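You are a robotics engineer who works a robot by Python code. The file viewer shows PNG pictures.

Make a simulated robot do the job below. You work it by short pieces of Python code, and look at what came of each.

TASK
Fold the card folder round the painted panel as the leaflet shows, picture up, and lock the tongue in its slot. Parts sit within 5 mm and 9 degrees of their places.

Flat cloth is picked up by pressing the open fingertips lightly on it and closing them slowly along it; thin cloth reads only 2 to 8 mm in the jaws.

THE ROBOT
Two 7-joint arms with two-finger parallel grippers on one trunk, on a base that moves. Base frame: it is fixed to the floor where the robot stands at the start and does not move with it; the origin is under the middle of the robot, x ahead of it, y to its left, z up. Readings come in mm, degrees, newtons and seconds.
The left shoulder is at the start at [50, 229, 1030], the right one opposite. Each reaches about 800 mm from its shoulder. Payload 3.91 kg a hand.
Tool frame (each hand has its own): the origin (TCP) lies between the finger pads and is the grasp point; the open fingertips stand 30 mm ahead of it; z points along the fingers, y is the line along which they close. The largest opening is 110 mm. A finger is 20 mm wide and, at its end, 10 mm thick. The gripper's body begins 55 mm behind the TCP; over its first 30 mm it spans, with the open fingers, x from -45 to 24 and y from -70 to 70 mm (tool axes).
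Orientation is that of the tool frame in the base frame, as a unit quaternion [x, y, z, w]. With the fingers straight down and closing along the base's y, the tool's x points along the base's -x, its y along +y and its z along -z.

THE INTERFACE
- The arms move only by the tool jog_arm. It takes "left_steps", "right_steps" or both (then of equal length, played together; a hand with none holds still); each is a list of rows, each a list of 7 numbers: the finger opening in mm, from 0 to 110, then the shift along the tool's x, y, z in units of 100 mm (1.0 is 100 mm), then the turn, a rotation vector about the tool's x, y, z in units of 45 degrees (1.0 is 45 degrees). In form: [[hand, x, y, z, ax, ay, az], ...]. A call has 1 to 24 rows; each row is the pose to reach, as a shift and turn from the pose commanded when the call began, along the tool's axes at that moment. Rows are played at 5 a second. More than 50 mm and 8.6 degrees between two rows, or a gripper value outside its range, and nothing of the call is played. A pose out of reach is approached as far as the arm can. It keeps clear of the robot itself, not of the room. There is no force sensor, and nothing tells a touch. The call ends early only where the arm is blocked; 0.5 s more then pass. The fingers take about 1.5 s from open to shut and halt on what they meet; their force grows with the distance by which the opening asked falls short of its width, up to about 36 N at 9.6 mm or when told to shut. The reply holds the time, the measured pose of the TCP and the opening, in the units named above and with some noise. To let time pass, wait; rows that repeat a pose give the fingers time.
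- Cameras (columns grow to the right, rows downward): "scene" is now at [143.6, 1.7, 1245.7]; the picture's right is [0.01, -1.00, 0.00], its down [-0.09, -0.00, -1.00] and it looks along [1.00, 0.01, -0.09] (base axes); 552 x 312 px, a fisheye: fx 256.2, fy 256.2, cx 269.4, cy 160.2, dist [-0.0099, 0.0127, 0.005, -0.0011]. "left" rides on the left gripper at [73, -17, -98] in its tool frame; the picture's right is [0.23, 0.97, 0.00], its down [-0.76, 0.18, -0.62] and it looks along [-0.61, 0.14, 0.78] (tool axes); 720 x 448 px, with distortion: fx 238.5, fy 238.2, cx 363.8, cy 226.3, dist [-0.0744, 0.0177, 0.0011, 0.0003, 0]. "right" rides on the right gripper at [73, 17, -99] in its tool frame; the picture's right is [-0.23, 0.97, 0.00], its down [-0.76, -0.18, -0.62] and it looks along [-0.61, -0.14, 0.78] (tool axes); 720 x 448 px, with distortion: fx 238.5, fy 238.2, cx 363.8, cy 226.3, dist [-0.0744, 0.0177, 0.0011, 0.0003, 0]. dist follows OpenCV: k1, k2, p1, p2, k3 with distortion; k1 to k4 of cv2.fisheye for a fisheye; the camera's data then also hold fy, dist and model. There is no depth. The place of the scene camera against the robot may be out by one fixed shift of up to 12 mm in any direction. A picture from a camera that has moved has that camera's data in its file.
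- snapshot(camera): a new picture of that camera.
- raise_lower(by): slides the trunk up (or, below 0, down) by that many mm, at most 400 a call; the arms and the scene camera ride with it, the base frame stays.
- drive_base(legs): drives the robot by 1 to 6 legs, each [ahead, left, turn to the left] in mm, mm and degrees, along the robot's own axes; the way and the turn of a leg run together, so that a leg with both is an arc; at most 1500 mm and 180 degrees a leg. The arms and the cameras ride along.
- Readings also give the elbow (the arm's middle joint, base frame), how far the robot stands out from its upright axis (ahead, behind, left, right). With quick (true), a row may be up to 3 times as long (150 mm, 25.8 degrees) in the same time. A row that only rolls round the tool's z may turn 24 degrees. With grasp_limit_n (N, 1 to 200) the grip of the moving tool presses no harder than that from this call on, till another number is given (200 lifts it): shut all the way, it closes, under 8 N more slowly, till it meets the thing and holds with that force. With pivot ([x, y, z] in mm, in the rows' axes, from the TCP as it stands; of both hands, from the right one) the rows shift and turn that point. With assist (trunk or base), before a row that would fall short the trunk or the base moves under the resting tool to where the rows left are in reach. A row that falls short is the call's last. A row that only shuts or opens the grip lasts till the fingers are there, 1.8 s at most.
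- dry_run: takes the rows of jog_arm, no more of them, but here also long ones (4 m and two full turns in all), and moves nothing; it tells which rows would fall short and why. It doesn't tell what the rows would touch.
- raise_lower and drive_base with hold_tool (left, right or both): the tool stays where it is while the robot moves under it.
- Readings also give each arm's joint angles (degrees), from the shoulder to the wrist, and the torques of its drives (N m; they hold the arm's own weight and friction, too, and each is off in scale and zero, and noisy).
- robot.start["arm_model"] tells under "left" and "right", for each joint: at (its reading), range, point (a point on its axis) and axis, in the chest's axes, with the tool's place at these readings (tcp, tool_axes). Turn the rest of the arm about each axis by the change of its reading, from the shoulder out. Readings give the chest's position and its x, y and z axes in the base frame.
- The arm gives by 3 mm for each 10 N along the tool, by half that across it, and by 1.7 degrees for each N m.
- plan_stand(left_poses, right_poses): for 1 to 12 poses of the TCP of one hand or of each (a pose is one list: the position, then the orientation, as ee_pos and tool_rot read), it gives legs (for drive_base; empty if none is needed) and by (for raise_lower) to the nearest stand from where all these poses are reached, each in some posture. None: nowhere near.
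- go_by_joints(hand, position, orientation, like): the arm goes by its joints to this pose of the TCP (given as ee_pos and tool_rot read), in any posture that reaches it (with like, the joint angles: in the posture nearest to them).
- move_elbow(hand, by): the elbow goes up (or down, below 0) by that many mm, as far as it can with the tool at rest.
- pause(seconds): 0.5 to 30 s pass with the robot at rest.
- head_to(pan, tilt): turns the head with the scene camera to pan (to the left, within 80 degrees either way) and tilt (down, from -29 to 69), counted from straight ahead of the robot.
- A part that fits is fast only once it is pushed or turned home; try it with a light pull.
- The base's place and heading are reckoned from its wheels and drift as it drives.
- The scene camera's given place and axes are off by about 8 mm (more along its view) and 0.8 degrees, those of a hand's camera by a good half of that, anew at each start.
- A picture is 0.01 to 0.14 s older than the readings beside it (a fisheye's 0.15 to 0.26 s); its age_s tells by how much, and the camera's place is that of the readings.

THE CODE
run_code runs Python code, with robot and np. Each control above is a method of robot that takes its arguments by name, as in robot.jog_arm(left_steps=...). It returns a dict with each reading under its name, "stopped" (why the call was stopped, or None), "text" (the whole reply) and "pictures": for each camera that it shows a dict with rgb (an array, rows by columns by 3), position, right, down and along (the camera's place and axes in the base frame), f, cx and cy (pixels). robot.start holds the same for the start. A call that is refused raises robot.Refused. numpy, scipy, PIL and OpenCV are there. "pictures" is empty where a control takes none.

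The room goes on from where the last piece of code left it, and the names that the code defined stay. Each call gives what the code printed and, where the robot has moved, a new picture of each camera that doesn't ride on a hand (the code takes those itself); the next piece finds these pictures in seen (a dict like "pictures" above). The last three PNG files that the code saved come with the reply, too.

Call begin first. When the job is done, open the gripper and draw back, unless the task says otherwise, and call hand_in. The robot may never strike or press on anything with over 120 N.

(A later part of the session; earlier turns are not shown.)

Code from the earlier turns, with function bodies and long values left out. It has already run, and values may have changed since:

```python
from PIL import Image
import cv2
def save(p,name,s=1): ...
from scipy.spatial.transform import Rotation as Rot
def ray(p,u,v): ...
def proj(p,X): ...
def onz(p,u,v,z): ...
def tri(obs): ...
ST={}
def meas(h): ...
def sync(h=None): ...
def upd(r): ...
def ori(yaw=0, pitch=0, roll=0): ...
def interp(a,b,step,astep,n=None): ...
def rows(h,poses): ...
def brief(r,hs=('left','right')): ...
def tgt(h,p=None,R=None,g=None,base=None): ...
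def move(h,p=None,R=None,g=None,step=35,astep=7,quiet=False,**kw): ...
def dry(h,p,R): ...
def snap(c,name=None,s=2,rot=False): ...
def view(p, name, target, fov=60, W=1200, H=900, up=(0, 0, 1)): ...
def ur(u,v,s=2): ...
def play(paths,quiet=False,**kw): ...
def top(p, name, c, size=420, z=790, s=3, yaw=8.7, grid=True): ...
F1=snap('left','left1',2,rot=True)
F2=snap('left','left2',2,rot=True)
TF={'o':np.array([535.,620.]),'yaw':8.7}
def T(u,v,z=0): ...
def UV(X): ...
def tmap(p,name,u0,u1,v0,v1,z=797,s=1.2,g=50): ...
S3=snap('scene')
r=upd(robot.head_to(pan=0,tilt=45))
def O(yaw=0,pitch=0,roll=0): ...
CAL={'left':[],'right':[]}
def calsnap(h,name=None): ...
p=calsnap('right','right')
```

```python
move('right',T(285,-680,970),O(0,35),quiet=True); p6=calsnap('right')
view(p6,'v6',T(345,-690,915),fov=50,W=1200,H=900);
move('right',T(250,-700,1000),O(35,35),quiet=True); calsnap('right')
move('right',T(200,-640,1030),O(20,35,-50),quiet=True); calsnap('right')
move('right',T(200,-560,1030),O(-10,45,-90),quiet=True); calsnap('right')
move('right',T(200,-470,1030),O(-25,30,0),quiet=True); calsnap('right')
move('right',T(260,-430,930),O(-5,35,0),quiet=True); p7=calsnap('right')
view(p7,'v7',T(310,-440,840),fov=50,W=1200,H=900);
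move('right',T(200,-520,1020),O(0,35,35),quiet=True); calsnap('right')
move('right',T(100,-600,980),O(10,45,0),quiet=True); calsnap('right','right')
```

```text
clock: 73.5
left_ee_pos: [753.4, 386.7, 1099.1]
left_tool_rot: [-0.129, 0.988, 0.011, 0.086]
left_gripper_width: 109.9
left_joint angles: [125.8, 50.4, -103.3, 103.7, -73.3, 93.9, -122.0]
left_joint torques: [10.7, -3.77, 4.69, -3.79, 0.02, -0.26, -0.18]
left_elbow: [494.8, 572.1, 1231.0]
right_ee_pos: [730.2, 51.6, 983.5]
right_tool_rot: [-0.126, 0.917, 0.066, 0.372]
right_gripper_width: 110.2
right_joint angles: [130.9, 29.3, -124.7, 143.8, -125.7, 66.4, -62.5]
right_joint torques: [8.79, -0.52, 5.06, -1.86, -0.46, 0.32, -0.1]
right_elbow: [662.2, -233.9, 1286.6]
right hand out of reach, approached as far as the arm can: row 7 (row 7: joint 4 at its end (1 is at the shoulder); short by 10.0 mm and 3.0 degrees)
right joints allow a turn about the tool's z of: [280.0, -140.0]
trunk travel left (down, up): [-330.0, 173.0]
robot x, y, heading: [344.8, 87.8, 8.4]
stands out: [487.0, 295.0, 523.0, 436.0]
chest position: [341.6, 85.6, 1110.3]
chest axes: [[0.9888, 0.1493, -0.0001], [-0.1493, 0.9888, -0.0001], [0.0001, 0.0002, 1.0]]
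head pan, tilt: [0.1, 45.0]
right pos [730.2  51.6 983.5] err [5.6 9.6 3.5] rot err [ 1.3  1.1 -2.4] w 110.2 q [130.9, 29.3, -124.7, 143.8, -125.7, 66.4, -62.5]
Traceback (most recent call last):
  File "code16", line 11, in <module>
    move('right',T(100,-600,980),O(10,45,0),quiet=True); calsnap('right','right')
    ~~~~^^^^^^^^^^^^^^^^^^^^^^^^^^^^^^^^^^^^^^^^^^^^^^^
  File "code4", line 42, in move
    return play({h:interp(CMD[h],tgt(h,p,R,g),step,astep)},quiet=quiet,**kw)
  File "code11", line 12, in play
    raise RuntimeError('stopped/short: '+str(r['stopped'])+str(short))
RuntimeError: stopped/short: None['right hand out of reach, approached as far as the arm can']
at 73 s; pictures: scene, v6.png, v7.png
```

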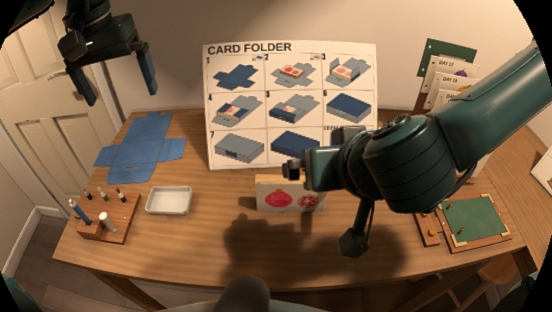

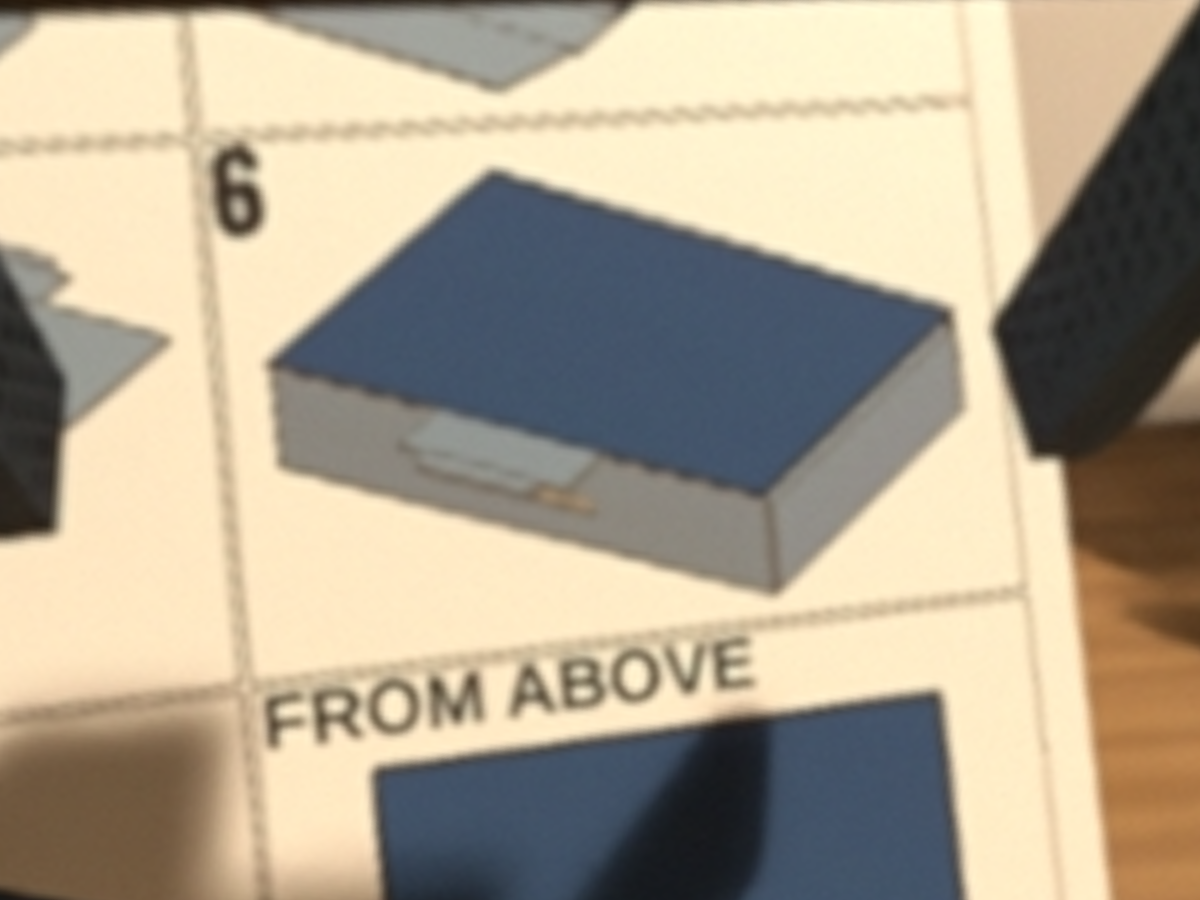

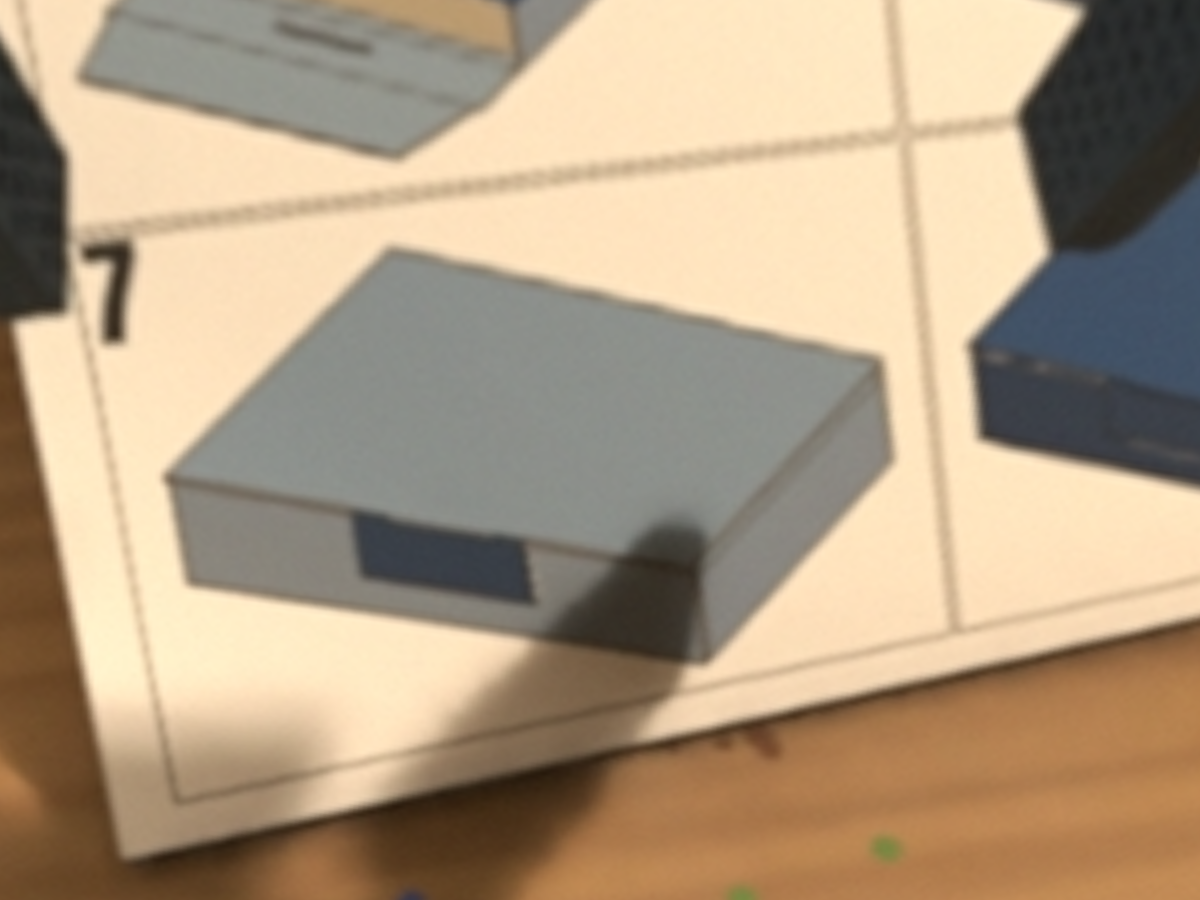

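```python
sync(); calsnap('right')
move('right',T(120,-760,1080),O(0,15),quiet=True); calsnap('right')
for pos,o in [((150,-350,1080),(-10,30,0)),((250,-420,1020),(-25,35,0)),((250,-560,1010),(0,40,0)),((200,-600,1040),(20,35,0)),((200,-500,1040),(0,40,50)),((200,-480,1040),(0,45,90)),((200,-450,1030),(-15,35,40)),((200,-480,1030),(-5,40,-20)),((240,-400,980),(-15,30,0))]:
    try:
        move('left',T(*pos),O(*o),quiet=True)
    except RuntimeError as e: print(e)
    calsnap('left')
move('left',T(130,-300,1080),O(0,15)); calsnap('left')
SC=snap('scene','scene')
```

```text
left pos [ 709.5  341.9 1080.8] err [ 0.6 -1.2  0.8] rot err [ 0.2 -0.3 -0.1] w 109.9 q [124.5, 53.1, -98.8, 120.1, -76.6, 90.2, -113.7]
at 103 s; pictures: scene, scene.png
```

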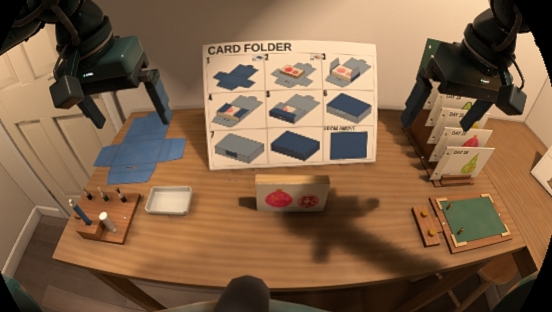

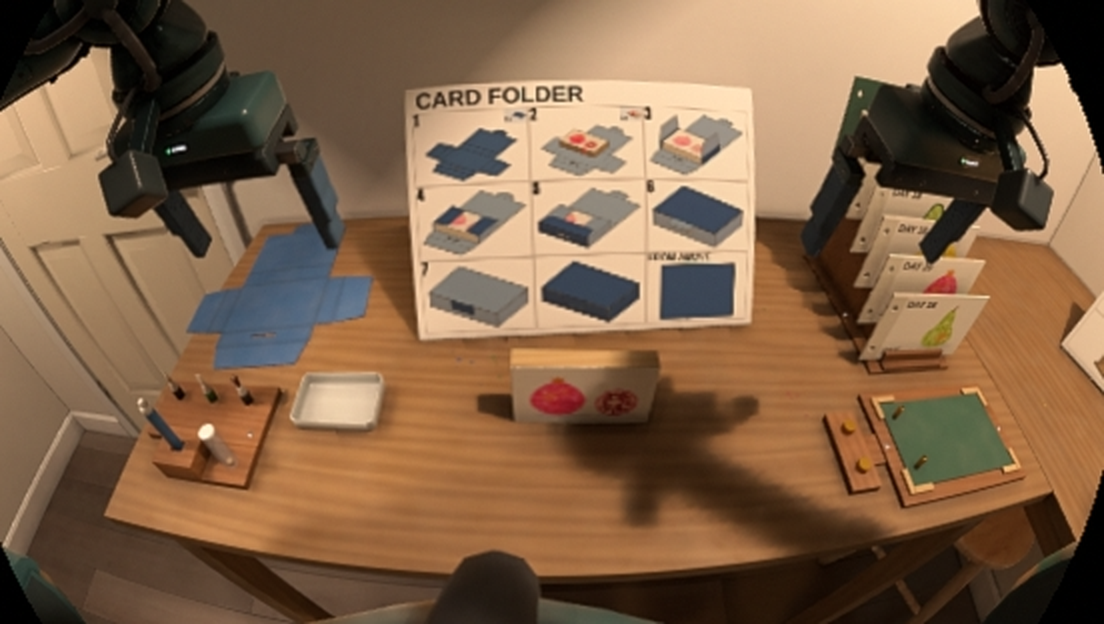

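```python
# hand masks (raw image coords)
def handmask(h):
    m=np.full((448,720),255,np.uint8)
    if h=='left':
        polys=[[(235,0),(1315,0),(1315,70),(1140,300),(1170,350),(1125,445),(1065,460),(985,555),(925,590),(878,590),(878,520),(935,420),(548,355),(582,462),(555,515),(520,508),(470,450),(392,325),(335,215),(235,40)]]
    else:
        polys=[[(0,0),(1275,0),(1130,190),(1140,215),(1090,305),(1045,345),(985,450),(910,522),(880,520),(852,470),(895,350),(470,425),(540,530),(540,603),(492,603),(420,560),(300,450),(252,400),(228,315),(205,270),(0,50)]]
    for pl in polys: cv2.fillPoly(m,[np.array([ur(*q) for q in pl]).astype(np.int32)],0)
    return cv2.erode(m,np.ones((7,7),np.uint8))
HM={h:handmask(h) for h in CAL}
p0=CAL['right'][1]
BL=tri([(SC,418/2,339/2),(CAL['left'][0],*proj(CAL['left'][0],T(280,-355,797))[0])])[0]
BL=T(282,-355,799);BR=T(305,-775,799)
ex=(BR-BL)/np.linalg.norm(BR-BL)
o,d=ray(SC,405/2,90/2)
# top-left lies in the plane through BL normal to ex
TL=o+d*((BL-o)@ex)/(d@ex); ey=(TL-BL)/np.linalg.norm(TL-BL); print(UV(TL),np.linalg.norm(TL-BL))
def rect(p,mask=None,s=2):
    a,b=np.meshgrid(np.arange(-20,440,1/s),np.arange(320,-20,-1/s))
    X=BL+a.reshape(-1,1)*ex+b.reshape(-1,1)*ey
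    m=proj(p,X).astype(np.float32).reshape(*a.shape,2)
    im=cv2.remap(p['rgb'],m[...,0],m[...,1],cv2.INTER_CUBIC)
    if mask is None: mask=np.full(p['rgb'].shape[:2],255,np.uint8)
    mk=cv2.remap(mask,m[...,0],m[...,1],cv2.INTER_NEAREST)
    return im,mk,m
allp=[('right',p) for p in CAL['right']]+[('left',p) for p in CAL['left']]+[('scene',SC)]
RC=[rect(p,HM.get(h)) for h,p in allp]
tiles=[cv2.resize(im*(mk[...,None]>0),(345,255)) for im,mk,m in RC]
while len(tiles)%5: tiles.append(tiles[0]*0)
Image.fromarray(np.vstack([np.hstack(tiles[i:i+5]) for i in range(0,len(tiles),5)])).save('tiles.png')
```

```text
[ 410.1 -348.  1063.3] 293.75479539689366
at 103 s; pictures: tiles.png
```

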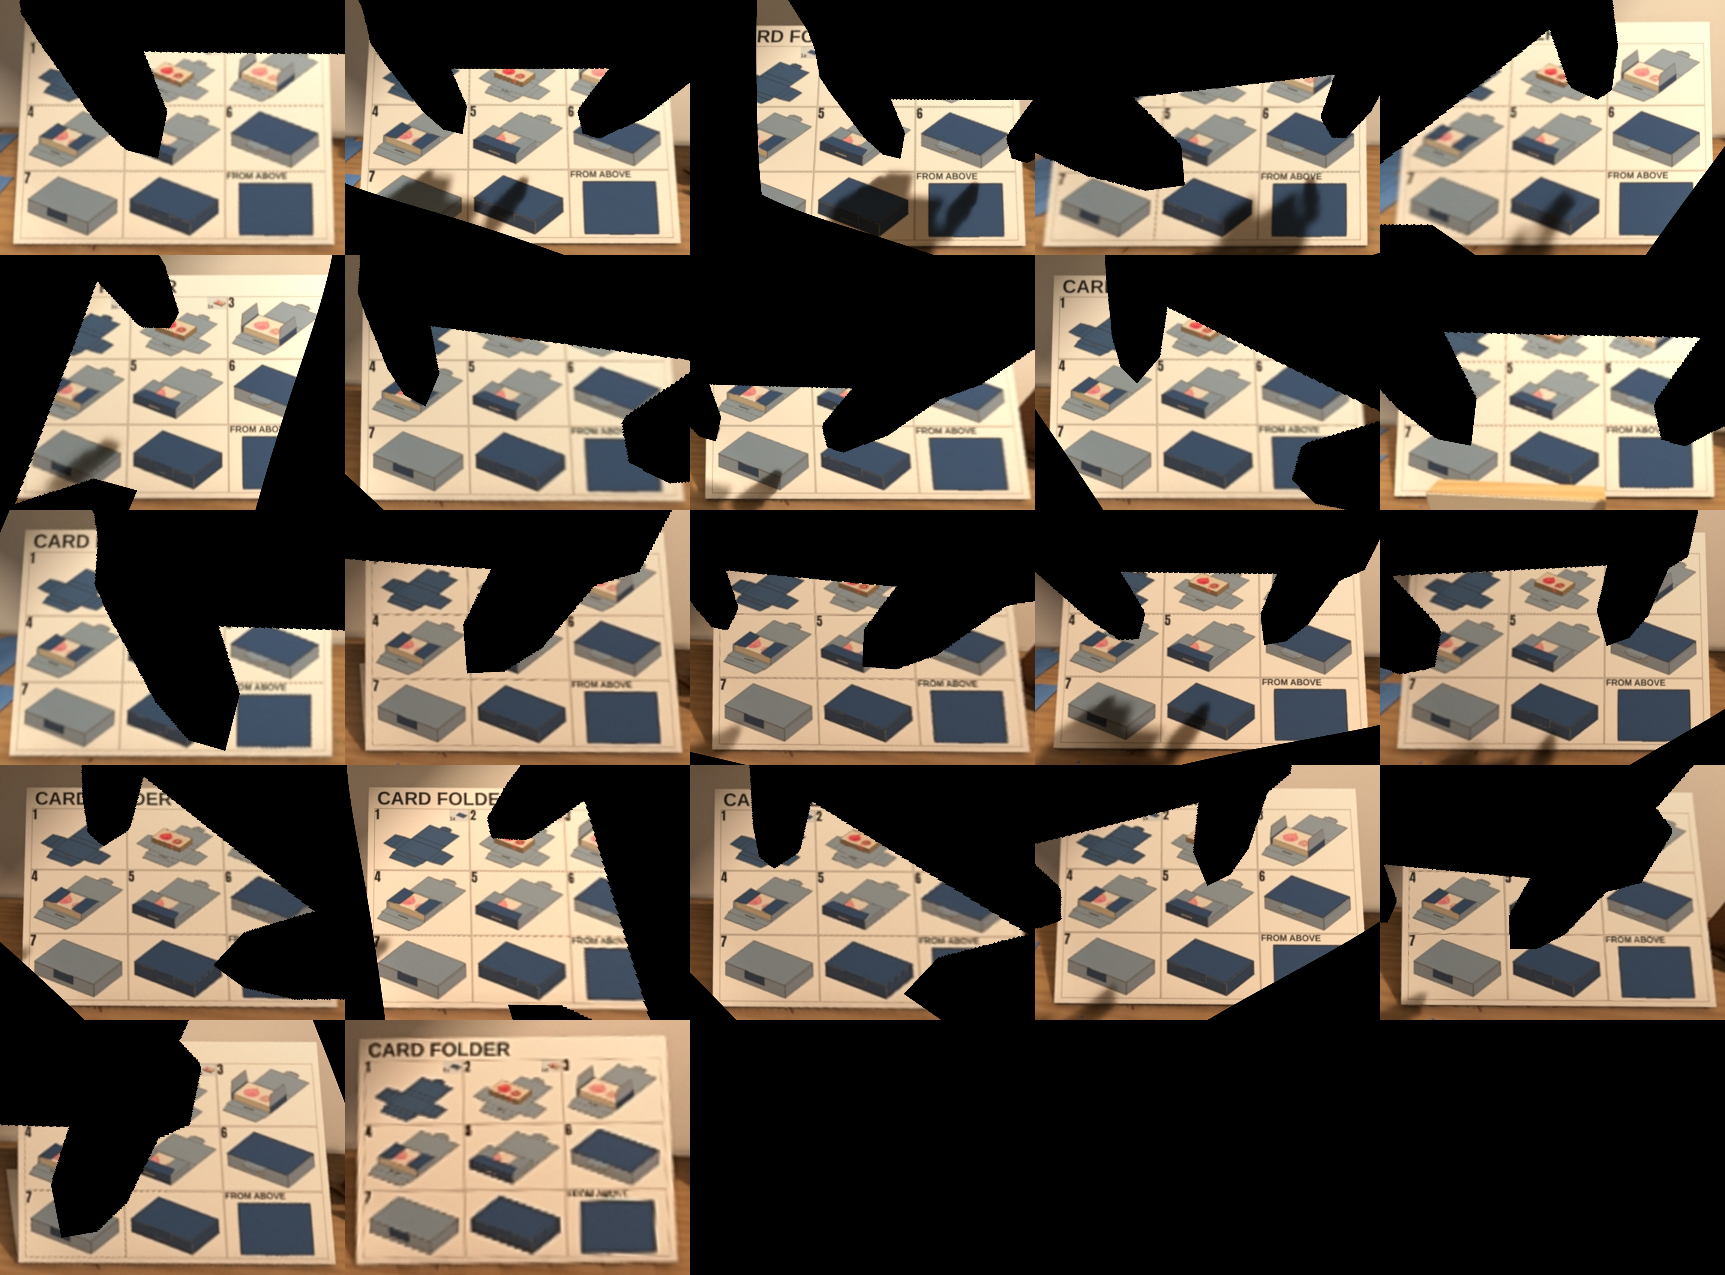

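```python
from scipy.optimize import least_squares
def gr(im): return cv2.GaussianBlur(np.log(cv2.cvtColor(im,cv2.COLOR_RGB2GRAY).astype(np.float32)+20),(0,0),1.5)
G=[gr(im) for im,mk,m in RC]
ref=G[-1]
mk0=np.zeros(ref.shape,np.uint8); mk0[60:610,70:850]=255
pts=cv2.goodFeaturesToTrack(ref,140,0.02,22,mask=mk0,blockSize=9).reshape(-1,2).astype(int)
def match(ref,g,mk,pts,w,sr,thr):
    out={}
    for i,(x,y) in enumerate(pts):
        if min(x,y)<w+sr or x+w+sr>=g.shape[1] or y+w+sr>=g.shape[0]: 
            x0=max(0,x-w-sr);y0=max(0,y-w-sr)
        else: x0=x-w-sr;y0=y-w-sr
        t=ref[y-w:y+w+1,x-w:x+w+1]; S=g[y0:y+w+sr+1,x0:x+w+sr+1]
        if t.shape!=(2*w+1,2*w+1) or S.shape[0]<=2*w+3 or S.shape[1]<=2*w+3: continue
        c=cv2.matchTemplate(S,t,cv2.TM_CCOEFF_NORMED); j,k=np.unravel_index(c.argmax(),c.shape)
        if c[j,k]<thr or j in(0,c.shape[0]-1) or k in (0,c.shape[1]-1): continue
        if mk[y0+j:y0+j+2*w+1,x0+k:x0+k+2*w+1].min()==0: continue
        dx=(c[j,k-1]-c[j,k+1])/(2*(c[j,k-1]-2*c[j,k]+c[j,k+1])); dy=(c[j-1,k]-c[j+1,k])/(2*(c[j-1,k]-2*c[j,k]+c[j+1,k]))
        out[i]=np.array([x0+k+w+dx,y0+j+w+dy])
    return out
Hs=[];WG=[];WM=[]
for n in range(len(allp)):
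    o=match(ref,G[n],RC[n][1],pts,24,45,0.8)
    ids=list(o); Hm,inl=cv2.findHomography(pts[ids].astype(np.float32),np.array([o[i] for i in ids],np.float32),cv2.RANSAC,3.0)
    Hs.append(Hm); WG.append(cv2.warpPerspective(G[n],Hm,ref.shape[::-1],flags=cv2.INTER_CUBIC|cv2.WARP_INVERSE_MAP)); WM.append(cv2.warpPerspective(RC[n][1],Hm,ref.shape[::-1],flags=cv2.INTER_NEAREST|cv2.WARP_INVERSE_MAP))
st=np.array([np.where(m>0,g-np.median(g[m>0]),np.nan) for g,m in zip(WG,WM)])
ref2=np.nan_to_num(np.nanmedian(st,0)).astype(np.float32)
OBS=[]
for n in range(len(allp)):
    o=match(ref2,WG[n],WM[n],pts,16,6,0.93)
    for i,q in o.items():
        q=cv2.perspectiveTransform(q.reshape(1,1,2),Hs[n])[0,0]
        X=BL+(-20+q[0]/2)*ex+(320-q[1]/2)*ey
        OBS.append((n,i,*proj(allp[n][1],X)[0]))
OBS=np.array(OBS); print(len(OBS),np.bincount(OBS[:,0].astype(int)))
def adj(p,c):
    Rm=np.stack([p['right'],p['down'],p['along']],1); U,_,Vt=np.linalg.svd(Rm);Rm=U@Vt
    q=dict(p); q['position']=p['position']+Rm@c[:3]; Rn=Rm@Rot.from_rotvec(np.radians(c[3:6])).as_matrix()
    q['right'],q['down'],q['along']=Rn.T; return q
NI=len(allp);NP=len(pts); cams={'right':0,'left':1,'scene':2}
ab0=np.stack([-20+pts[:,0]/2,320-pts[:,1]/2],1); ez=np.cross(ex,ey)
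oi=OBS[:,0].astype(int);oj=OBS[:,1].astype(int)
def res(x):
    C=x[:18].reshape(3,6);pl=x[18:21];E=x[21:21+6*NI].reshape(NI,6);ab=ab0+x[21+6*NI:].reshape(NP,2)
    X=BL+ab[:,:1]*ex+ab[:,1:]*ey+(pl[0]+pl[1]*ab[:,:1]/200+pl[2]*ab[:,1:]/200)*ez
    out=[]
    for n,(h,p) in enumerate(allp):
        s=oi==n
        out.append(((proj(adj(p,C[cams[h]]+E[n]),X[oj[s]])-OBS[s,2:])/0.3).ravel())
    out.append((C/np.array([[4,4,4,.5,.5,.5]]*2+[[8,8,8,.8,.8,.8]])).ravel())
    out.append((E/np.array([.4,.4,.4,.1,.1,.1])).ravel()); out.append(x[21+6*NI:]/30)
    return np.concatenate(out)
x0=np.zeros(21+6*NI+2*NP)
sol=least_squares(res,x0,loss='soft_l1',f_scale=2,max_nfev=25)
np.set_printoptions(precision=2,suppress=True)
print(sol.x[:18].reshape(3,6),sol.x[18:21]); print('rms',np.sqrt(np.mean(res(sol.x)[:2*len(OBS)]**2))*.3)
print(sol.x[21:21+6*NI].reshape(NI,6).std(0))
cov=np.linalg.inv(sol.jac.T@sol.jac); print(np.sqrt(np.diag(cov))[:18].reshape(3,6))
np.set_printoptions(precision=1,suppress=True)
```

```text
1580 [ 78  60  54  51  86  88  60  36  72  57  53  70  66  66  83  83 106  77
  96  46  62 130]
[[ -0.08   4.27  -3.2   -0.29  -0.07   0.  ]
 [  2.45   2.51 -11.6   -0.34   0.18  -0.2 ]
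 [ 11.81   6.03  -2.01   0.83  -0.55   0.43]] [ 10.24   0.46 -14.28]
rms 0.3269892665307433
[0.47 0.31 0.59 0.06 0.07 0.07]
[[0.34 0.51 0.62 0.06 0.06 0.07]
 [0.34 0.52 0.64 0.06 0.06 0.07]
 [1.83 2.41 1.22 0.25 0.19 0.13]]
at 103 s; pictures: none, as the robot has not moved
```

```python
CC={h:sol.x[:18].reshape(3,6)[i].copy() for h,i in cams.items()}
for h in ['left','right']:
    p=CAL[h][0]; tp,tR=p['tcp']
    pts3=np.array([[10,55,30],[-10,55,30],[10,-55,30],[-10,-55,30]])
    X=tp+tR.apply(pts3)
    f=lambda q:np.stack([(720-q[:,0]-.5)*2,(448-q[:,1]-.5)*2],1)
    print(h,'raw',f(proj(p,X)).tolist()); print('adj',np.round(f(proj(adj(p,CC[h]),X))).tolist())
    print('cam in tool',tR.inv().apply(adj(p,CC[h])['position']-tp))
ims=[]
for h in ['left','right']:
    p=CAL[h][2]; tp,tR=p['tcp']; q=adj(p,CC[h])
    im=cv2.resize(p['rgb'],None,fx=4,fy=4,interpolation=cv2.INTER_CUBIC)
    im=(255*(im/255.)**0.6).astype(np.uint8)
    for sy in (1,-1):
        for z in (30,0):
            box=np.array([[10,55*sy,z],[-10,55*sy,z],[-10,65*sy,z],[10,65*sy,z]])
            cv2.polylines(im,[np.round((proj(q,tp+tR.apply(box))+.5)*4-.5).astype(np.int32)],True,(255,0,0),1)
    ims.append(im[500:1100,800:2200][::-1,::-1])
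Image.fromarray(np.vstack(ims)).save('f.png')
```

```text
left raw [[531.1893943166938, 503.5769063490101], [557.2914172712455, 454.55027841103725], [887.2337454892877, 578.2964579467574], [887.8775010368145, 518.3665476438764]]
adj [[552.0, 509.0], [576.0, 463.0], [883.0, 579.0], [884.0, 524.0]]
cam in tool [  78.5  -16.9 -109.4]
right raw [[531.0472988804498, 582.2452599843289], [530.6220445399446, 521.8240109575568], [889.2743524408005, 505.4445496514334], [863.0354697091125, 456.15580438946324]]
adj [[534.0, 596.0], [534.0, 536.0], [885.0, 520.0], [859.0, 471.0]]
cam in tool [  71.1   16.3 -103.6]
at 103 s; pictures: f.png
```

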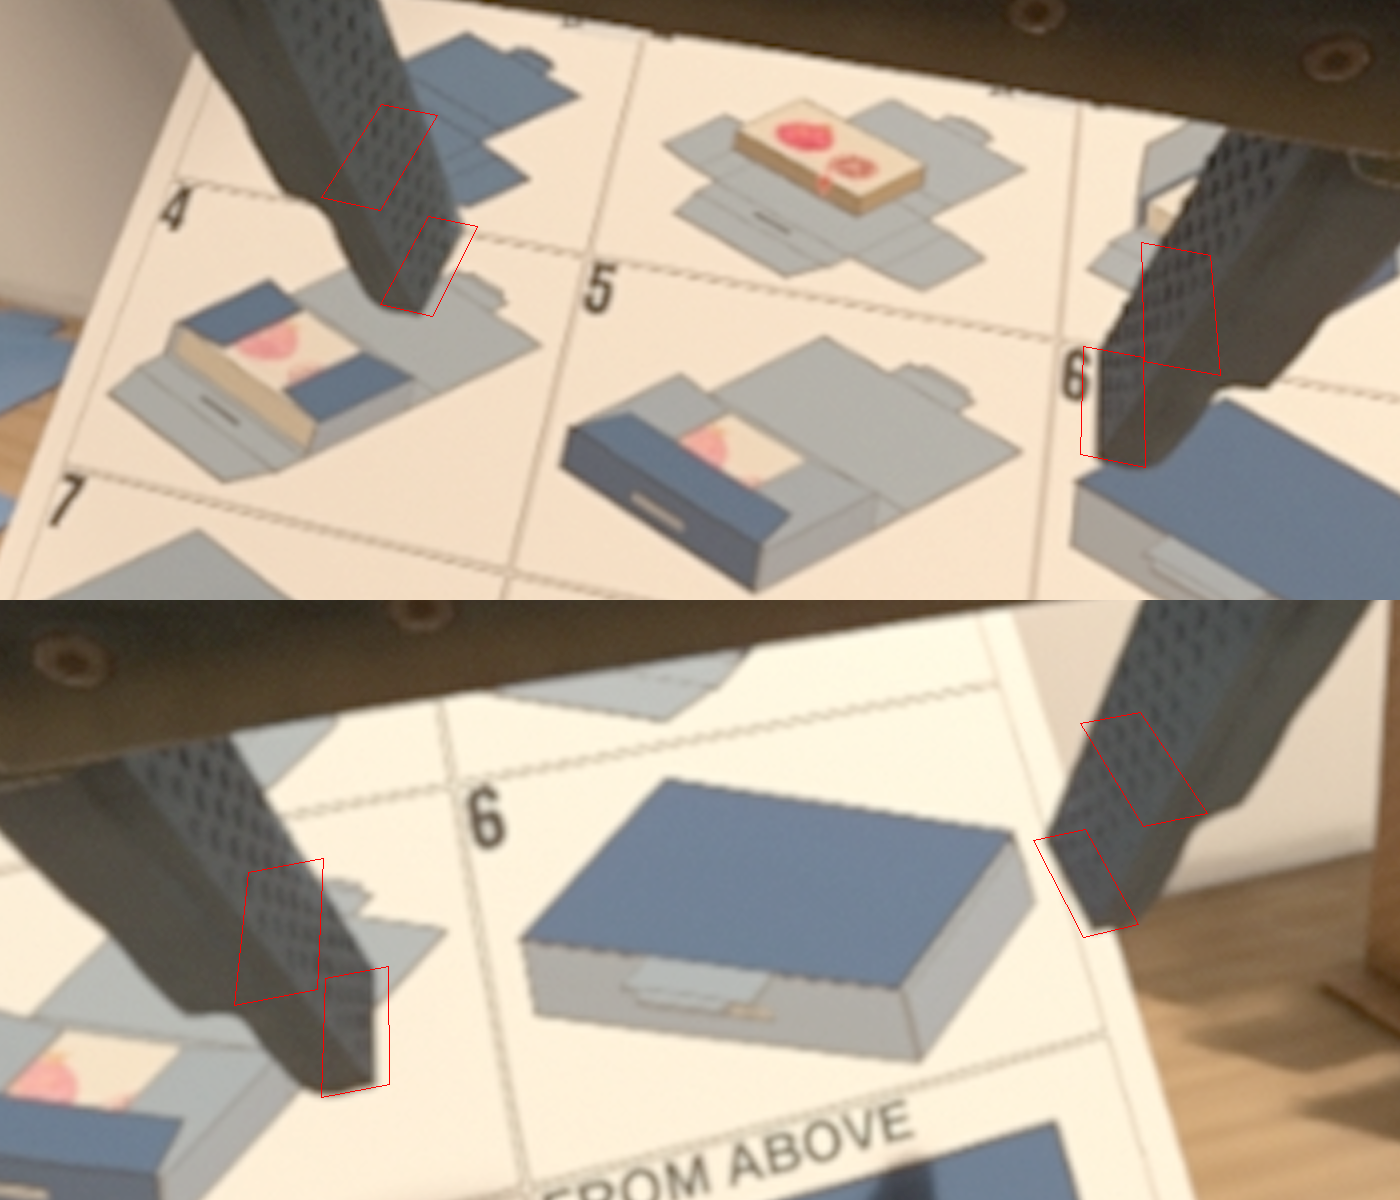

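```python
def adj(p,c):
    Rm=np.stack([p['right'],p['down'],p['along']],1); U,_,Vt=np.linalg.svd(Rm);Rm=U@Vt
    q=dict(p); q['position']=p['position']+Rm@c[:3]; Rn=Rm@Rot.from_rotvec(np.radians(c[3:6])).as_matrix()
    q['right'],q['down'],q['along']=Rn.T
    if len(c)>6:
        q['f']=p['f']*(1+c[6]/100);q['fy']=p['fy']*(1+c[6]/100);q['cx']=p['cx']+c[7];q['cy']=p['cy']+c[8]
        d=np.array(p['dist'],float).copy(); d[0]+=c[9]/100; q['dist']=d
    return q
def res2(x):
    C=x[:30].reshape(3,10);pl=x[30:33];E=x[33:33+6*NI].reshape(NI,6);ab=ab0+x[33+6*NI:].reshape(NP,2)
    X=BL+ab[:,:1]*ex+ab[:,1:]*ey+(pl[0]+pl[1]*ab[:,:1]/200+pl[2]*ab[:,1:]/200)*ez
    out=[]
    for n,(h,p) in enumerate(allp):
        s=oi==n
        out.append(((proj(adj(p,C[cams[h]]+np.r_[E[n],0,0,0,0]),X[oj[s]])-OBS[s,2:])/0.3).ravel())
    out.append((C/np.array([[4,4,6,.5,.5,.5,2,3,3,1]]*2+[[8,8,12,.8,.8,.8,2,3,3,1]])).ravel())
    out.append((E/np.array([.4,.4,.4,.1,.1,.1])).ravel()); out.append(x[33+6*NI:]/30)
    return np.concatenate(out)
x0=np.r_[np.c_[sol.x[:18].reshape(3,6),np.zeros((3,4))].ravel(),sol.x[18:]]
sol2=least_squares(res2,x0,loss='soft_l1',f_scale=2,max_nfev=20)
np.set_printoptions(precision=2,suppress=True)
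print(sol2.x[:30].reshape(3,10),sol2.x[30:33]); print('rms',np.sqrt(np.mean(res2(sol2.x)[:2*len(OBS)]**2))*.3,sol.cost,sol2.cost)
cov=np.linalg.inv(sol2.jac.T@sol2.jac); print(np.sqrt(np.diag(cov))[:30].reshape(3,10))
np.set_printoptions(precision=1,suppress=True)
move('left',g=0);move('right',g=0)
FC={h:calsnap(h) for h in ['left','right']}
for h in FC: CAL[h].pop()
ims=[]
for h in ['left','right']:
    p=FC[h]; tp,tR=p['tcp']; q=adj(p,CC[h])
    im=cv2.resize(p['rgb'],None,fx=6,fy=6,interpolation=cv2.INTER_CUBIC)
    im=(255*(im/255.)**0.5).astype(np.uint8)
    for sy in (1,-1):
        for z in (30,0):
            box=np.array([[10,0*sy,z],[-10,0*sy,z],[-10,10*sy,z],[10,10*sy,z]])
            cv2.polylines(im,[np.round((proj(q,tp+tR.apply(box))+.5)*6-.5).astype(np.int32)],True,(255,0,0),1)
    ims.append(im[900:1700,1850:2550][::-1,::-1])
Image.fromarray(np.hstack(ims)).save('f.png')
```

```text
[[-0.96  3.2  -2.12 -0.18 -0.17  0.03 -0.18 -1.   -0.85 -0.07]
 [ 2.16  1.3  -9.64 -0.17  0.14 -0.18 -0.38 -0.38 -1.2  -0.01]
 [11.18  3.27 -2.58  0.63 -0.37  0.48  0.14  0.51 -0.42 -0.38]] [  9.41   0.46 -14.31]
rms 0.32420072716791076 1165.675642841699 1141.4595509642556
[[0.41 0.56 0.82 0.07 0.07 0.08 0.16 0.24 0.28 0.05]
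 [0.4  0.57 0.97 0.08 0.07 0.08 0.19 0.24 0.34 0.06]
 [2.15 3.62 7.26 0.36 0.4  0.14 1.2  1.76 1.91 0.71]]
left pos [ 709.7  341.9 1080.5] err [ 0.8 -1.2  0.5] rot err [ 0.2 -0.2 -0.1] w 0.0 q [124.5, 53.0, -98.8, 120.1, -76.7, 90.2, -113.7]
right pos [ 769.3 -115.9 1078.8] err [ 0.7 -2.8 -1.2] rot err [ 0.5  0.1 -0.1] w 0.0 q [143.8, 62.3, -120.7, 121.9, -72.9, 84.7, -125.9]
at 109 s; pictures: scene, f.png
```

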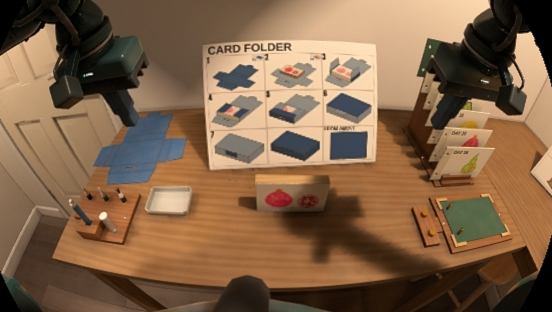

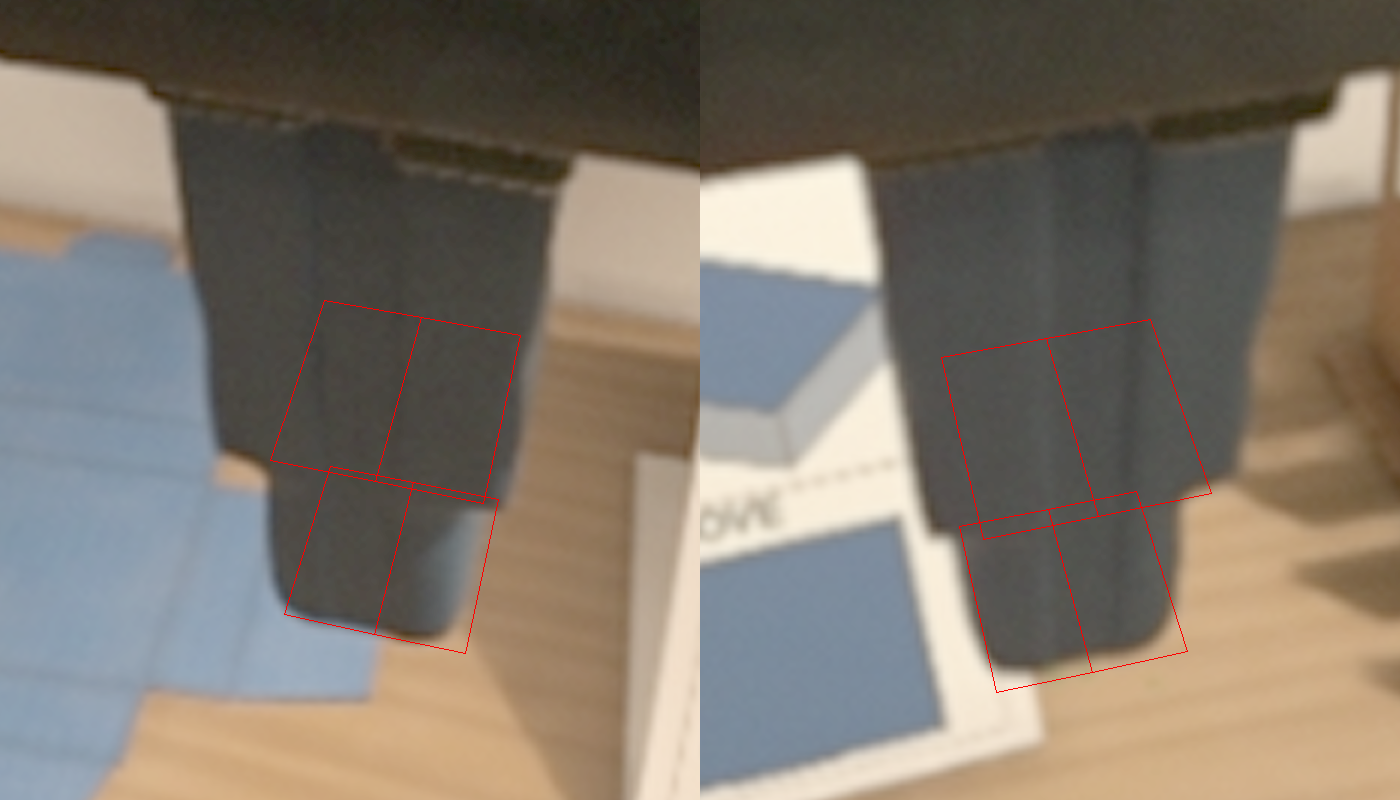

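```python
CC={h:sol2.x[:30].reshape(3,10)[i].copy() for h,i in cams.items()}
def look(c,name=None,s=2,settle=0.5,gam=1):
    if settle: upd(robot.pause(seconds=settle))
    p=adj(robot.snapshot(camera=c)['pictures'][c],CC[c])
    if c!='scene': p['tcp']=meas(c); p['w']=ST['r'][c+'_gripper_width']
    p['cam']=c
    if name:
        a=p['rgb'] if gam==1 else (255*(p['rgb']/255.)**gam).astype(np.uint8)
        im=Image.fromarray(a).resize((int(a.shape[1]*s),int(a.shape[0]*s)),Image.LANCZOS)
        if c!='scene': im=im.rotate(180)
        im.save(name+'.png')
    return p
move('left',g=110,quiet=True);move('right',g=110,quiet=True)
move('right',T(170,-680,950),O(30,10),quiet=True); A1=look('right','a1')
move('right',T(150,-760,1050),O(0,10),quiet=True)
move('left',T(150,-420,950),O(-20,10),quiet=True); A2=look('left','a2')
move('left',T(130,-300,1050),O(0,10),quiet=True)
A3=look('scene','a3',3)
```

```text
at 120 s; pictures: scene, a1.png, a2.png, a3.png
```

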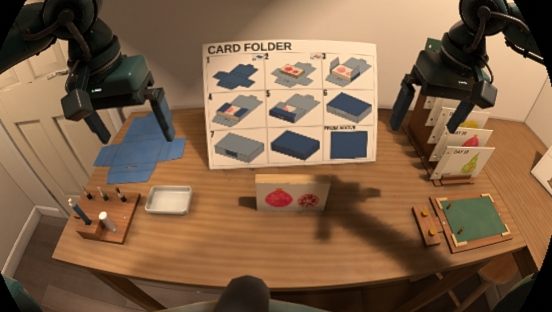

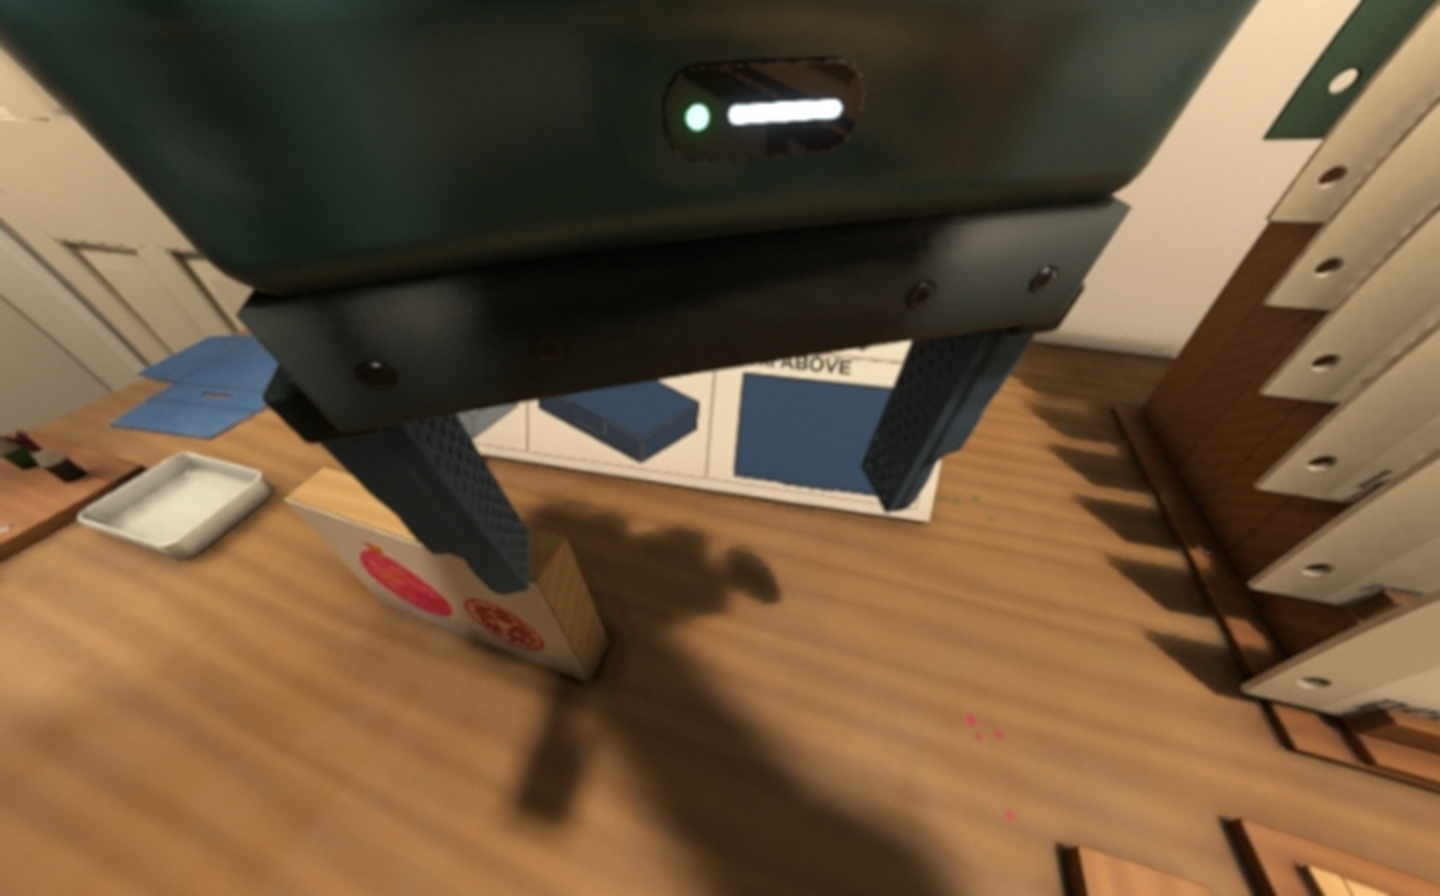

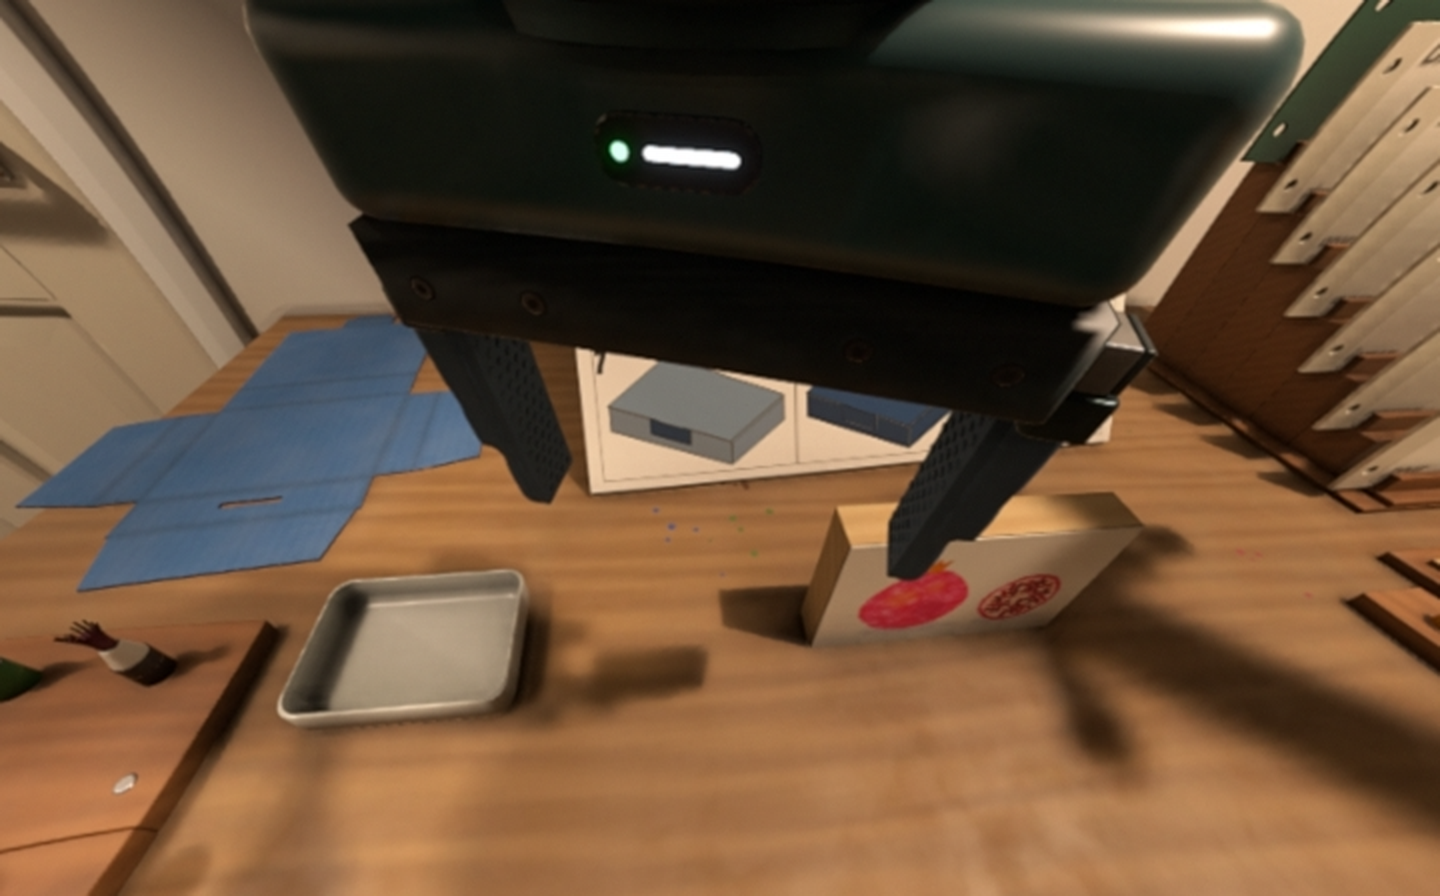

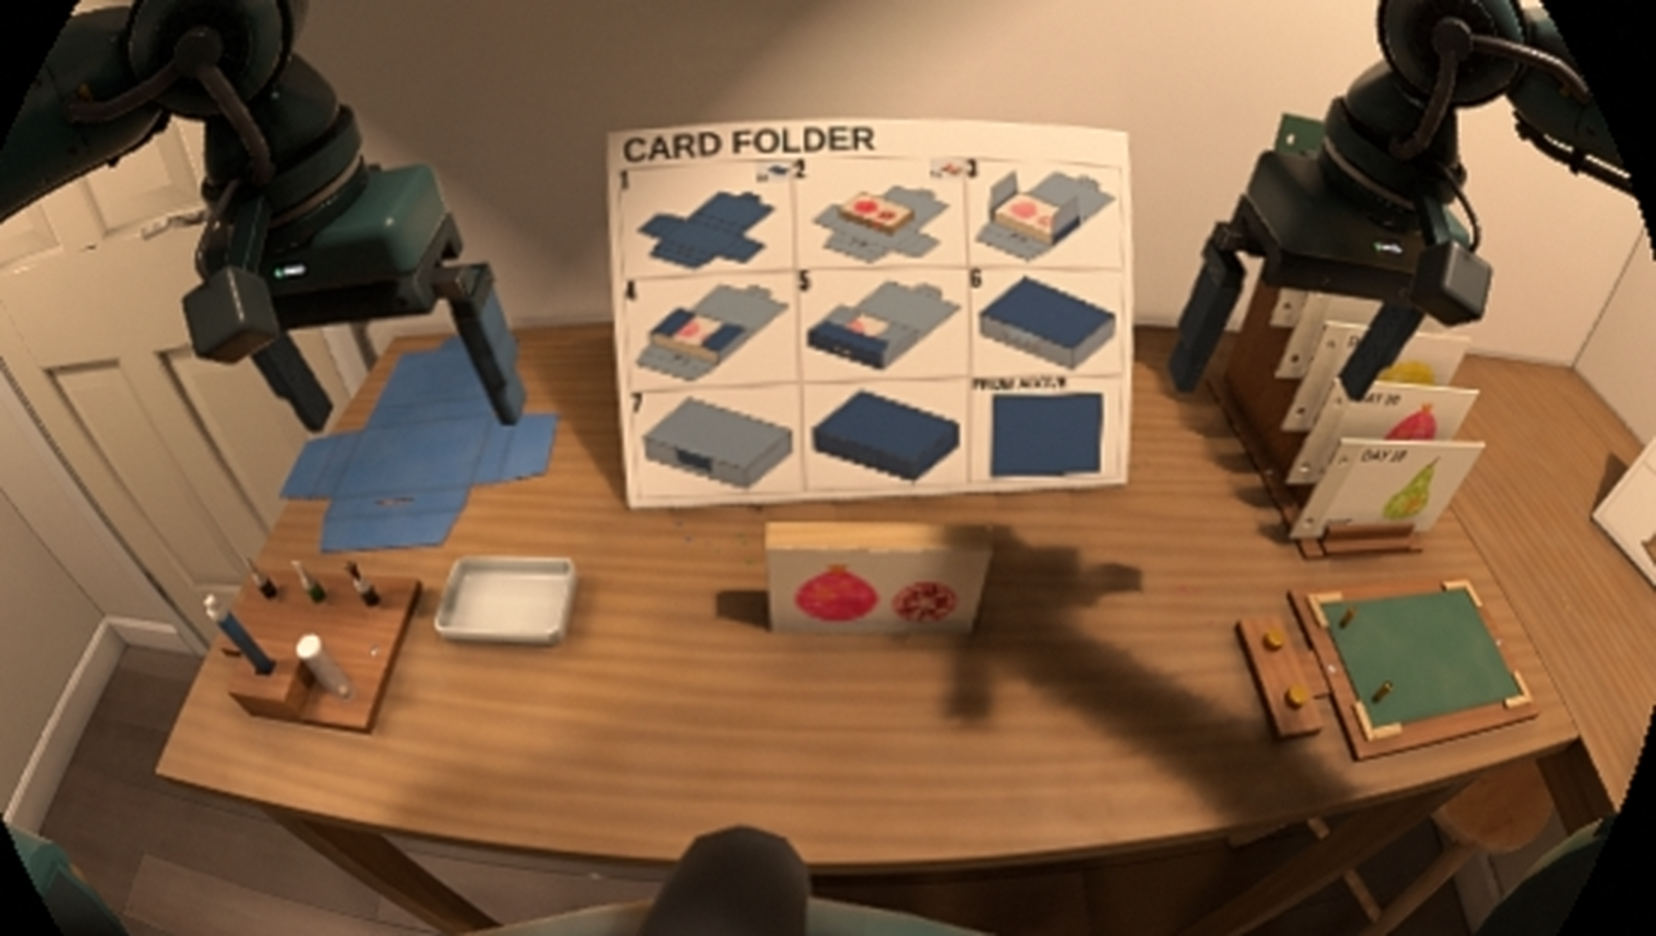

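```python
def t3(*obs):
    X,e=tri(obs); return UV(X),e
def sc(u,v,s=3): return (u/s-.5,v/s-.5)
print('TLf',t3((A1,*ur(285,499)),(A2,*ur(850,546)),(A3,*sc(766,550))))
print('TLb',t3((A1,*ur(326,467)),(A2,*ur(836,506)),(A3,*sc(767,523))))
print('TRf',t3((A1,*ur(534,581)),(A2,*ur(1143,526)),(A3,*sc(993,549))))
print('TRb',t3((A1,*ur(568,541)),(A2,*ur(1112,492)),(A3,*sc(988,523))))
print('BRf',t3((A1,*ur(588,682)),(A2,*ur(1047,626)),(A3,*sc(974,632))))
print('BLf',t3((A2,*ur(812,646)),(A3,*sc(771,631))))
print('speck',t3((A1,*ur(970,720)),(A2,*ur(1241,552))))
print('speck',t3((A1,*ur(1010,816)),(A2,*ur(1308,595))))
print('fold',t3((A1,*ur(211,438)),(A2,*ur(321,559)),(A3,*sc(443,544))))
print('leaf',t3((A1,*ur(929,522)),(A2,*ur(1110,442)),(A3,*sc(1126,484))))
for q in [(158,772),(400,833),(650,857),(900,861),(1200,830),(1578,738)]: print(UV(onz(A3,*sc(*q),792)))
```

```text
TLf (array([ 158.4, -478.1,  889.8]), [0.4, 0.8, 1.0])
TLb (array([ 180.4, -478.6,  889.7]), [0.3, 0.1, 0.2])
TRf (array([ 154.9, -617.3,  890.3]), [1.1, 1.4, 1.9])
TRb (array([ 176.3, -618.7,  889.3]), [1.2, 0.8, 1.6])
BRf (array([ 153.4, -618.2,  802.2]), [1.1, 1.3, 2.1])
BLf (array([ 157.9, -477.9,  802.9]), [0.8, 0.8])
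speck (array([ 184.9, -794.8,  801.1]), [0.3, 0.3])
speck (array([ 150.7, -808.4,  800.2]), [0.5, 0.5])
fold (array([ 235.8, -199.3,  802.6]), [0.3, 0.2, 0.1])
leaf (array([ 295.8, -777.2,  806.5]), [0.1, 0.1, 0.1])
[ -5.8  12.6 792. ]
[ -10.7 -234.3  792. ]
[  -7.1 -407.5  792. ]
[  -8.  -558.3  792. ]
[  -8.5 -756.8  792. ]
[  -13.3 -1177.7   792. ]
at 120 s; pictures: none, as the robot has not moved
```

```python
ZT=801.
F1a=adj(F1,CC['left']);F2a=adj(F2,CC['left'])
for n,a,b in [('slotL',(711,790),(583,657)),('rflapN',(1020,791),(875,782)),('rflapF',(979,650),(908,650)),('lflapN',(499,706),(467,546)),('lidL',(688,473),(705,427)),('lidR',(852,493),(858,479)),('baseNR',(894,793),(738,728)),('baseNL',(611,746),(526,597)),('tablecorner',(672,442),(707,399))]:
    print(n,t3((F1a,*ur(*a)),(F2a,*ur(*b))))
def fmap(p,name,c,yaw,z,x0,x1,y0,y1,s=4,g=10,gain=True):
    # local frame: x right, y away; c = (u,v) origin; yaw of y axis in table frame
    a=np.radians(yaw+TF['yaw']); fw=np.array([np.cos(a),np.sin(a),0]); rt=np.array([np.sin(a),-np.cos(a),0])
    return pmap(p,name,T(c[0],c[1],z),rt,fw,x0,x1,y0,y1,s,g,gain)
def pmap(p,name,o,ex,ey,x0,x1,y0,y1,s=4,g=10,gain=True):
    W=int((x1-x0)*s);H=int((y1-y0)*s)
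    xx,yy=np.meshgrid(x0+np.arange(W)/s,y1-np.arange(H)/s)
    X=o+xx.reshape(-1,1)*ex+yy.reshape(-1,1)*ey
    m=proj(p,X).astype(np.float32).reshape(H,W,2)
    im=cv2.remap(p['rgb'],m[...,0],m[...,1],cv2.INTER_CUBIC)
    if gain:
        lo,hi=np.percentile(im[im.max(2)>0],[1,99]) if im.max()>0 else (0,255); im=np.clip((im.astype(float)-lo*.7)*255/(hi-lo*.7+1e-6),0,255).astype(np.uint8)
    if g:
        for y in np.arange(np.ceil(y0/g)*g,y1,g):
            Y=int(round((y1-y)*s)); cv2.putText(im,'%d'%y,(2,Y+4),0,.38,(255,255,0),1)
            for x in np.arange(np.ceil(x0/g)*g,x1,g): cv2.circle(im,(int(round((x-x0)*s)),Y),1,(255,255,255),-1)
        for i,x in enumerate(np.arange(np.ceil(x0/g)*g,x1,g)): cv2.putText(im,'%d'%x,(int((x-x0)*s)-12,12+12*(i%2)),0,.38,(255,255,0),1)
    if name: Image.fromarray(im).save(name+'.png')
    return im
fmap(F2a,'m2',(352,-119),5,ZT+1,-160,160,-140,220,3.5);
```

```text
slotL (array([ 283.2, -110. ,  801.1]), [0.1, 0.1])
rflapN (array([ 321.7, -272.7,  797.7]), [0.1, 0.1])
rflapF (array([ 402.9, -264.4,  800.4]), [0.6, 0.6])
lflapN (array([292.4,  17.2, 799.1]), [0.2, 0.2])
lidL (array([516.5, -31.4, 804.8]), [1.0, 1.0])
lidR (array([ 540.5, -178.9,  799.9]), [0.1, 0.1])
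baseNR (array([ 303.7, -203.1,  801. ]), [0.5, 0.5])
baseNL (array([288.8, -53.4, 803.9]), [0.0, 0.0])
tablecorner (array([558.6,  -3.5, 804.9]), [0.1, 0.1])
at 120 s; pictures: m2.png
```

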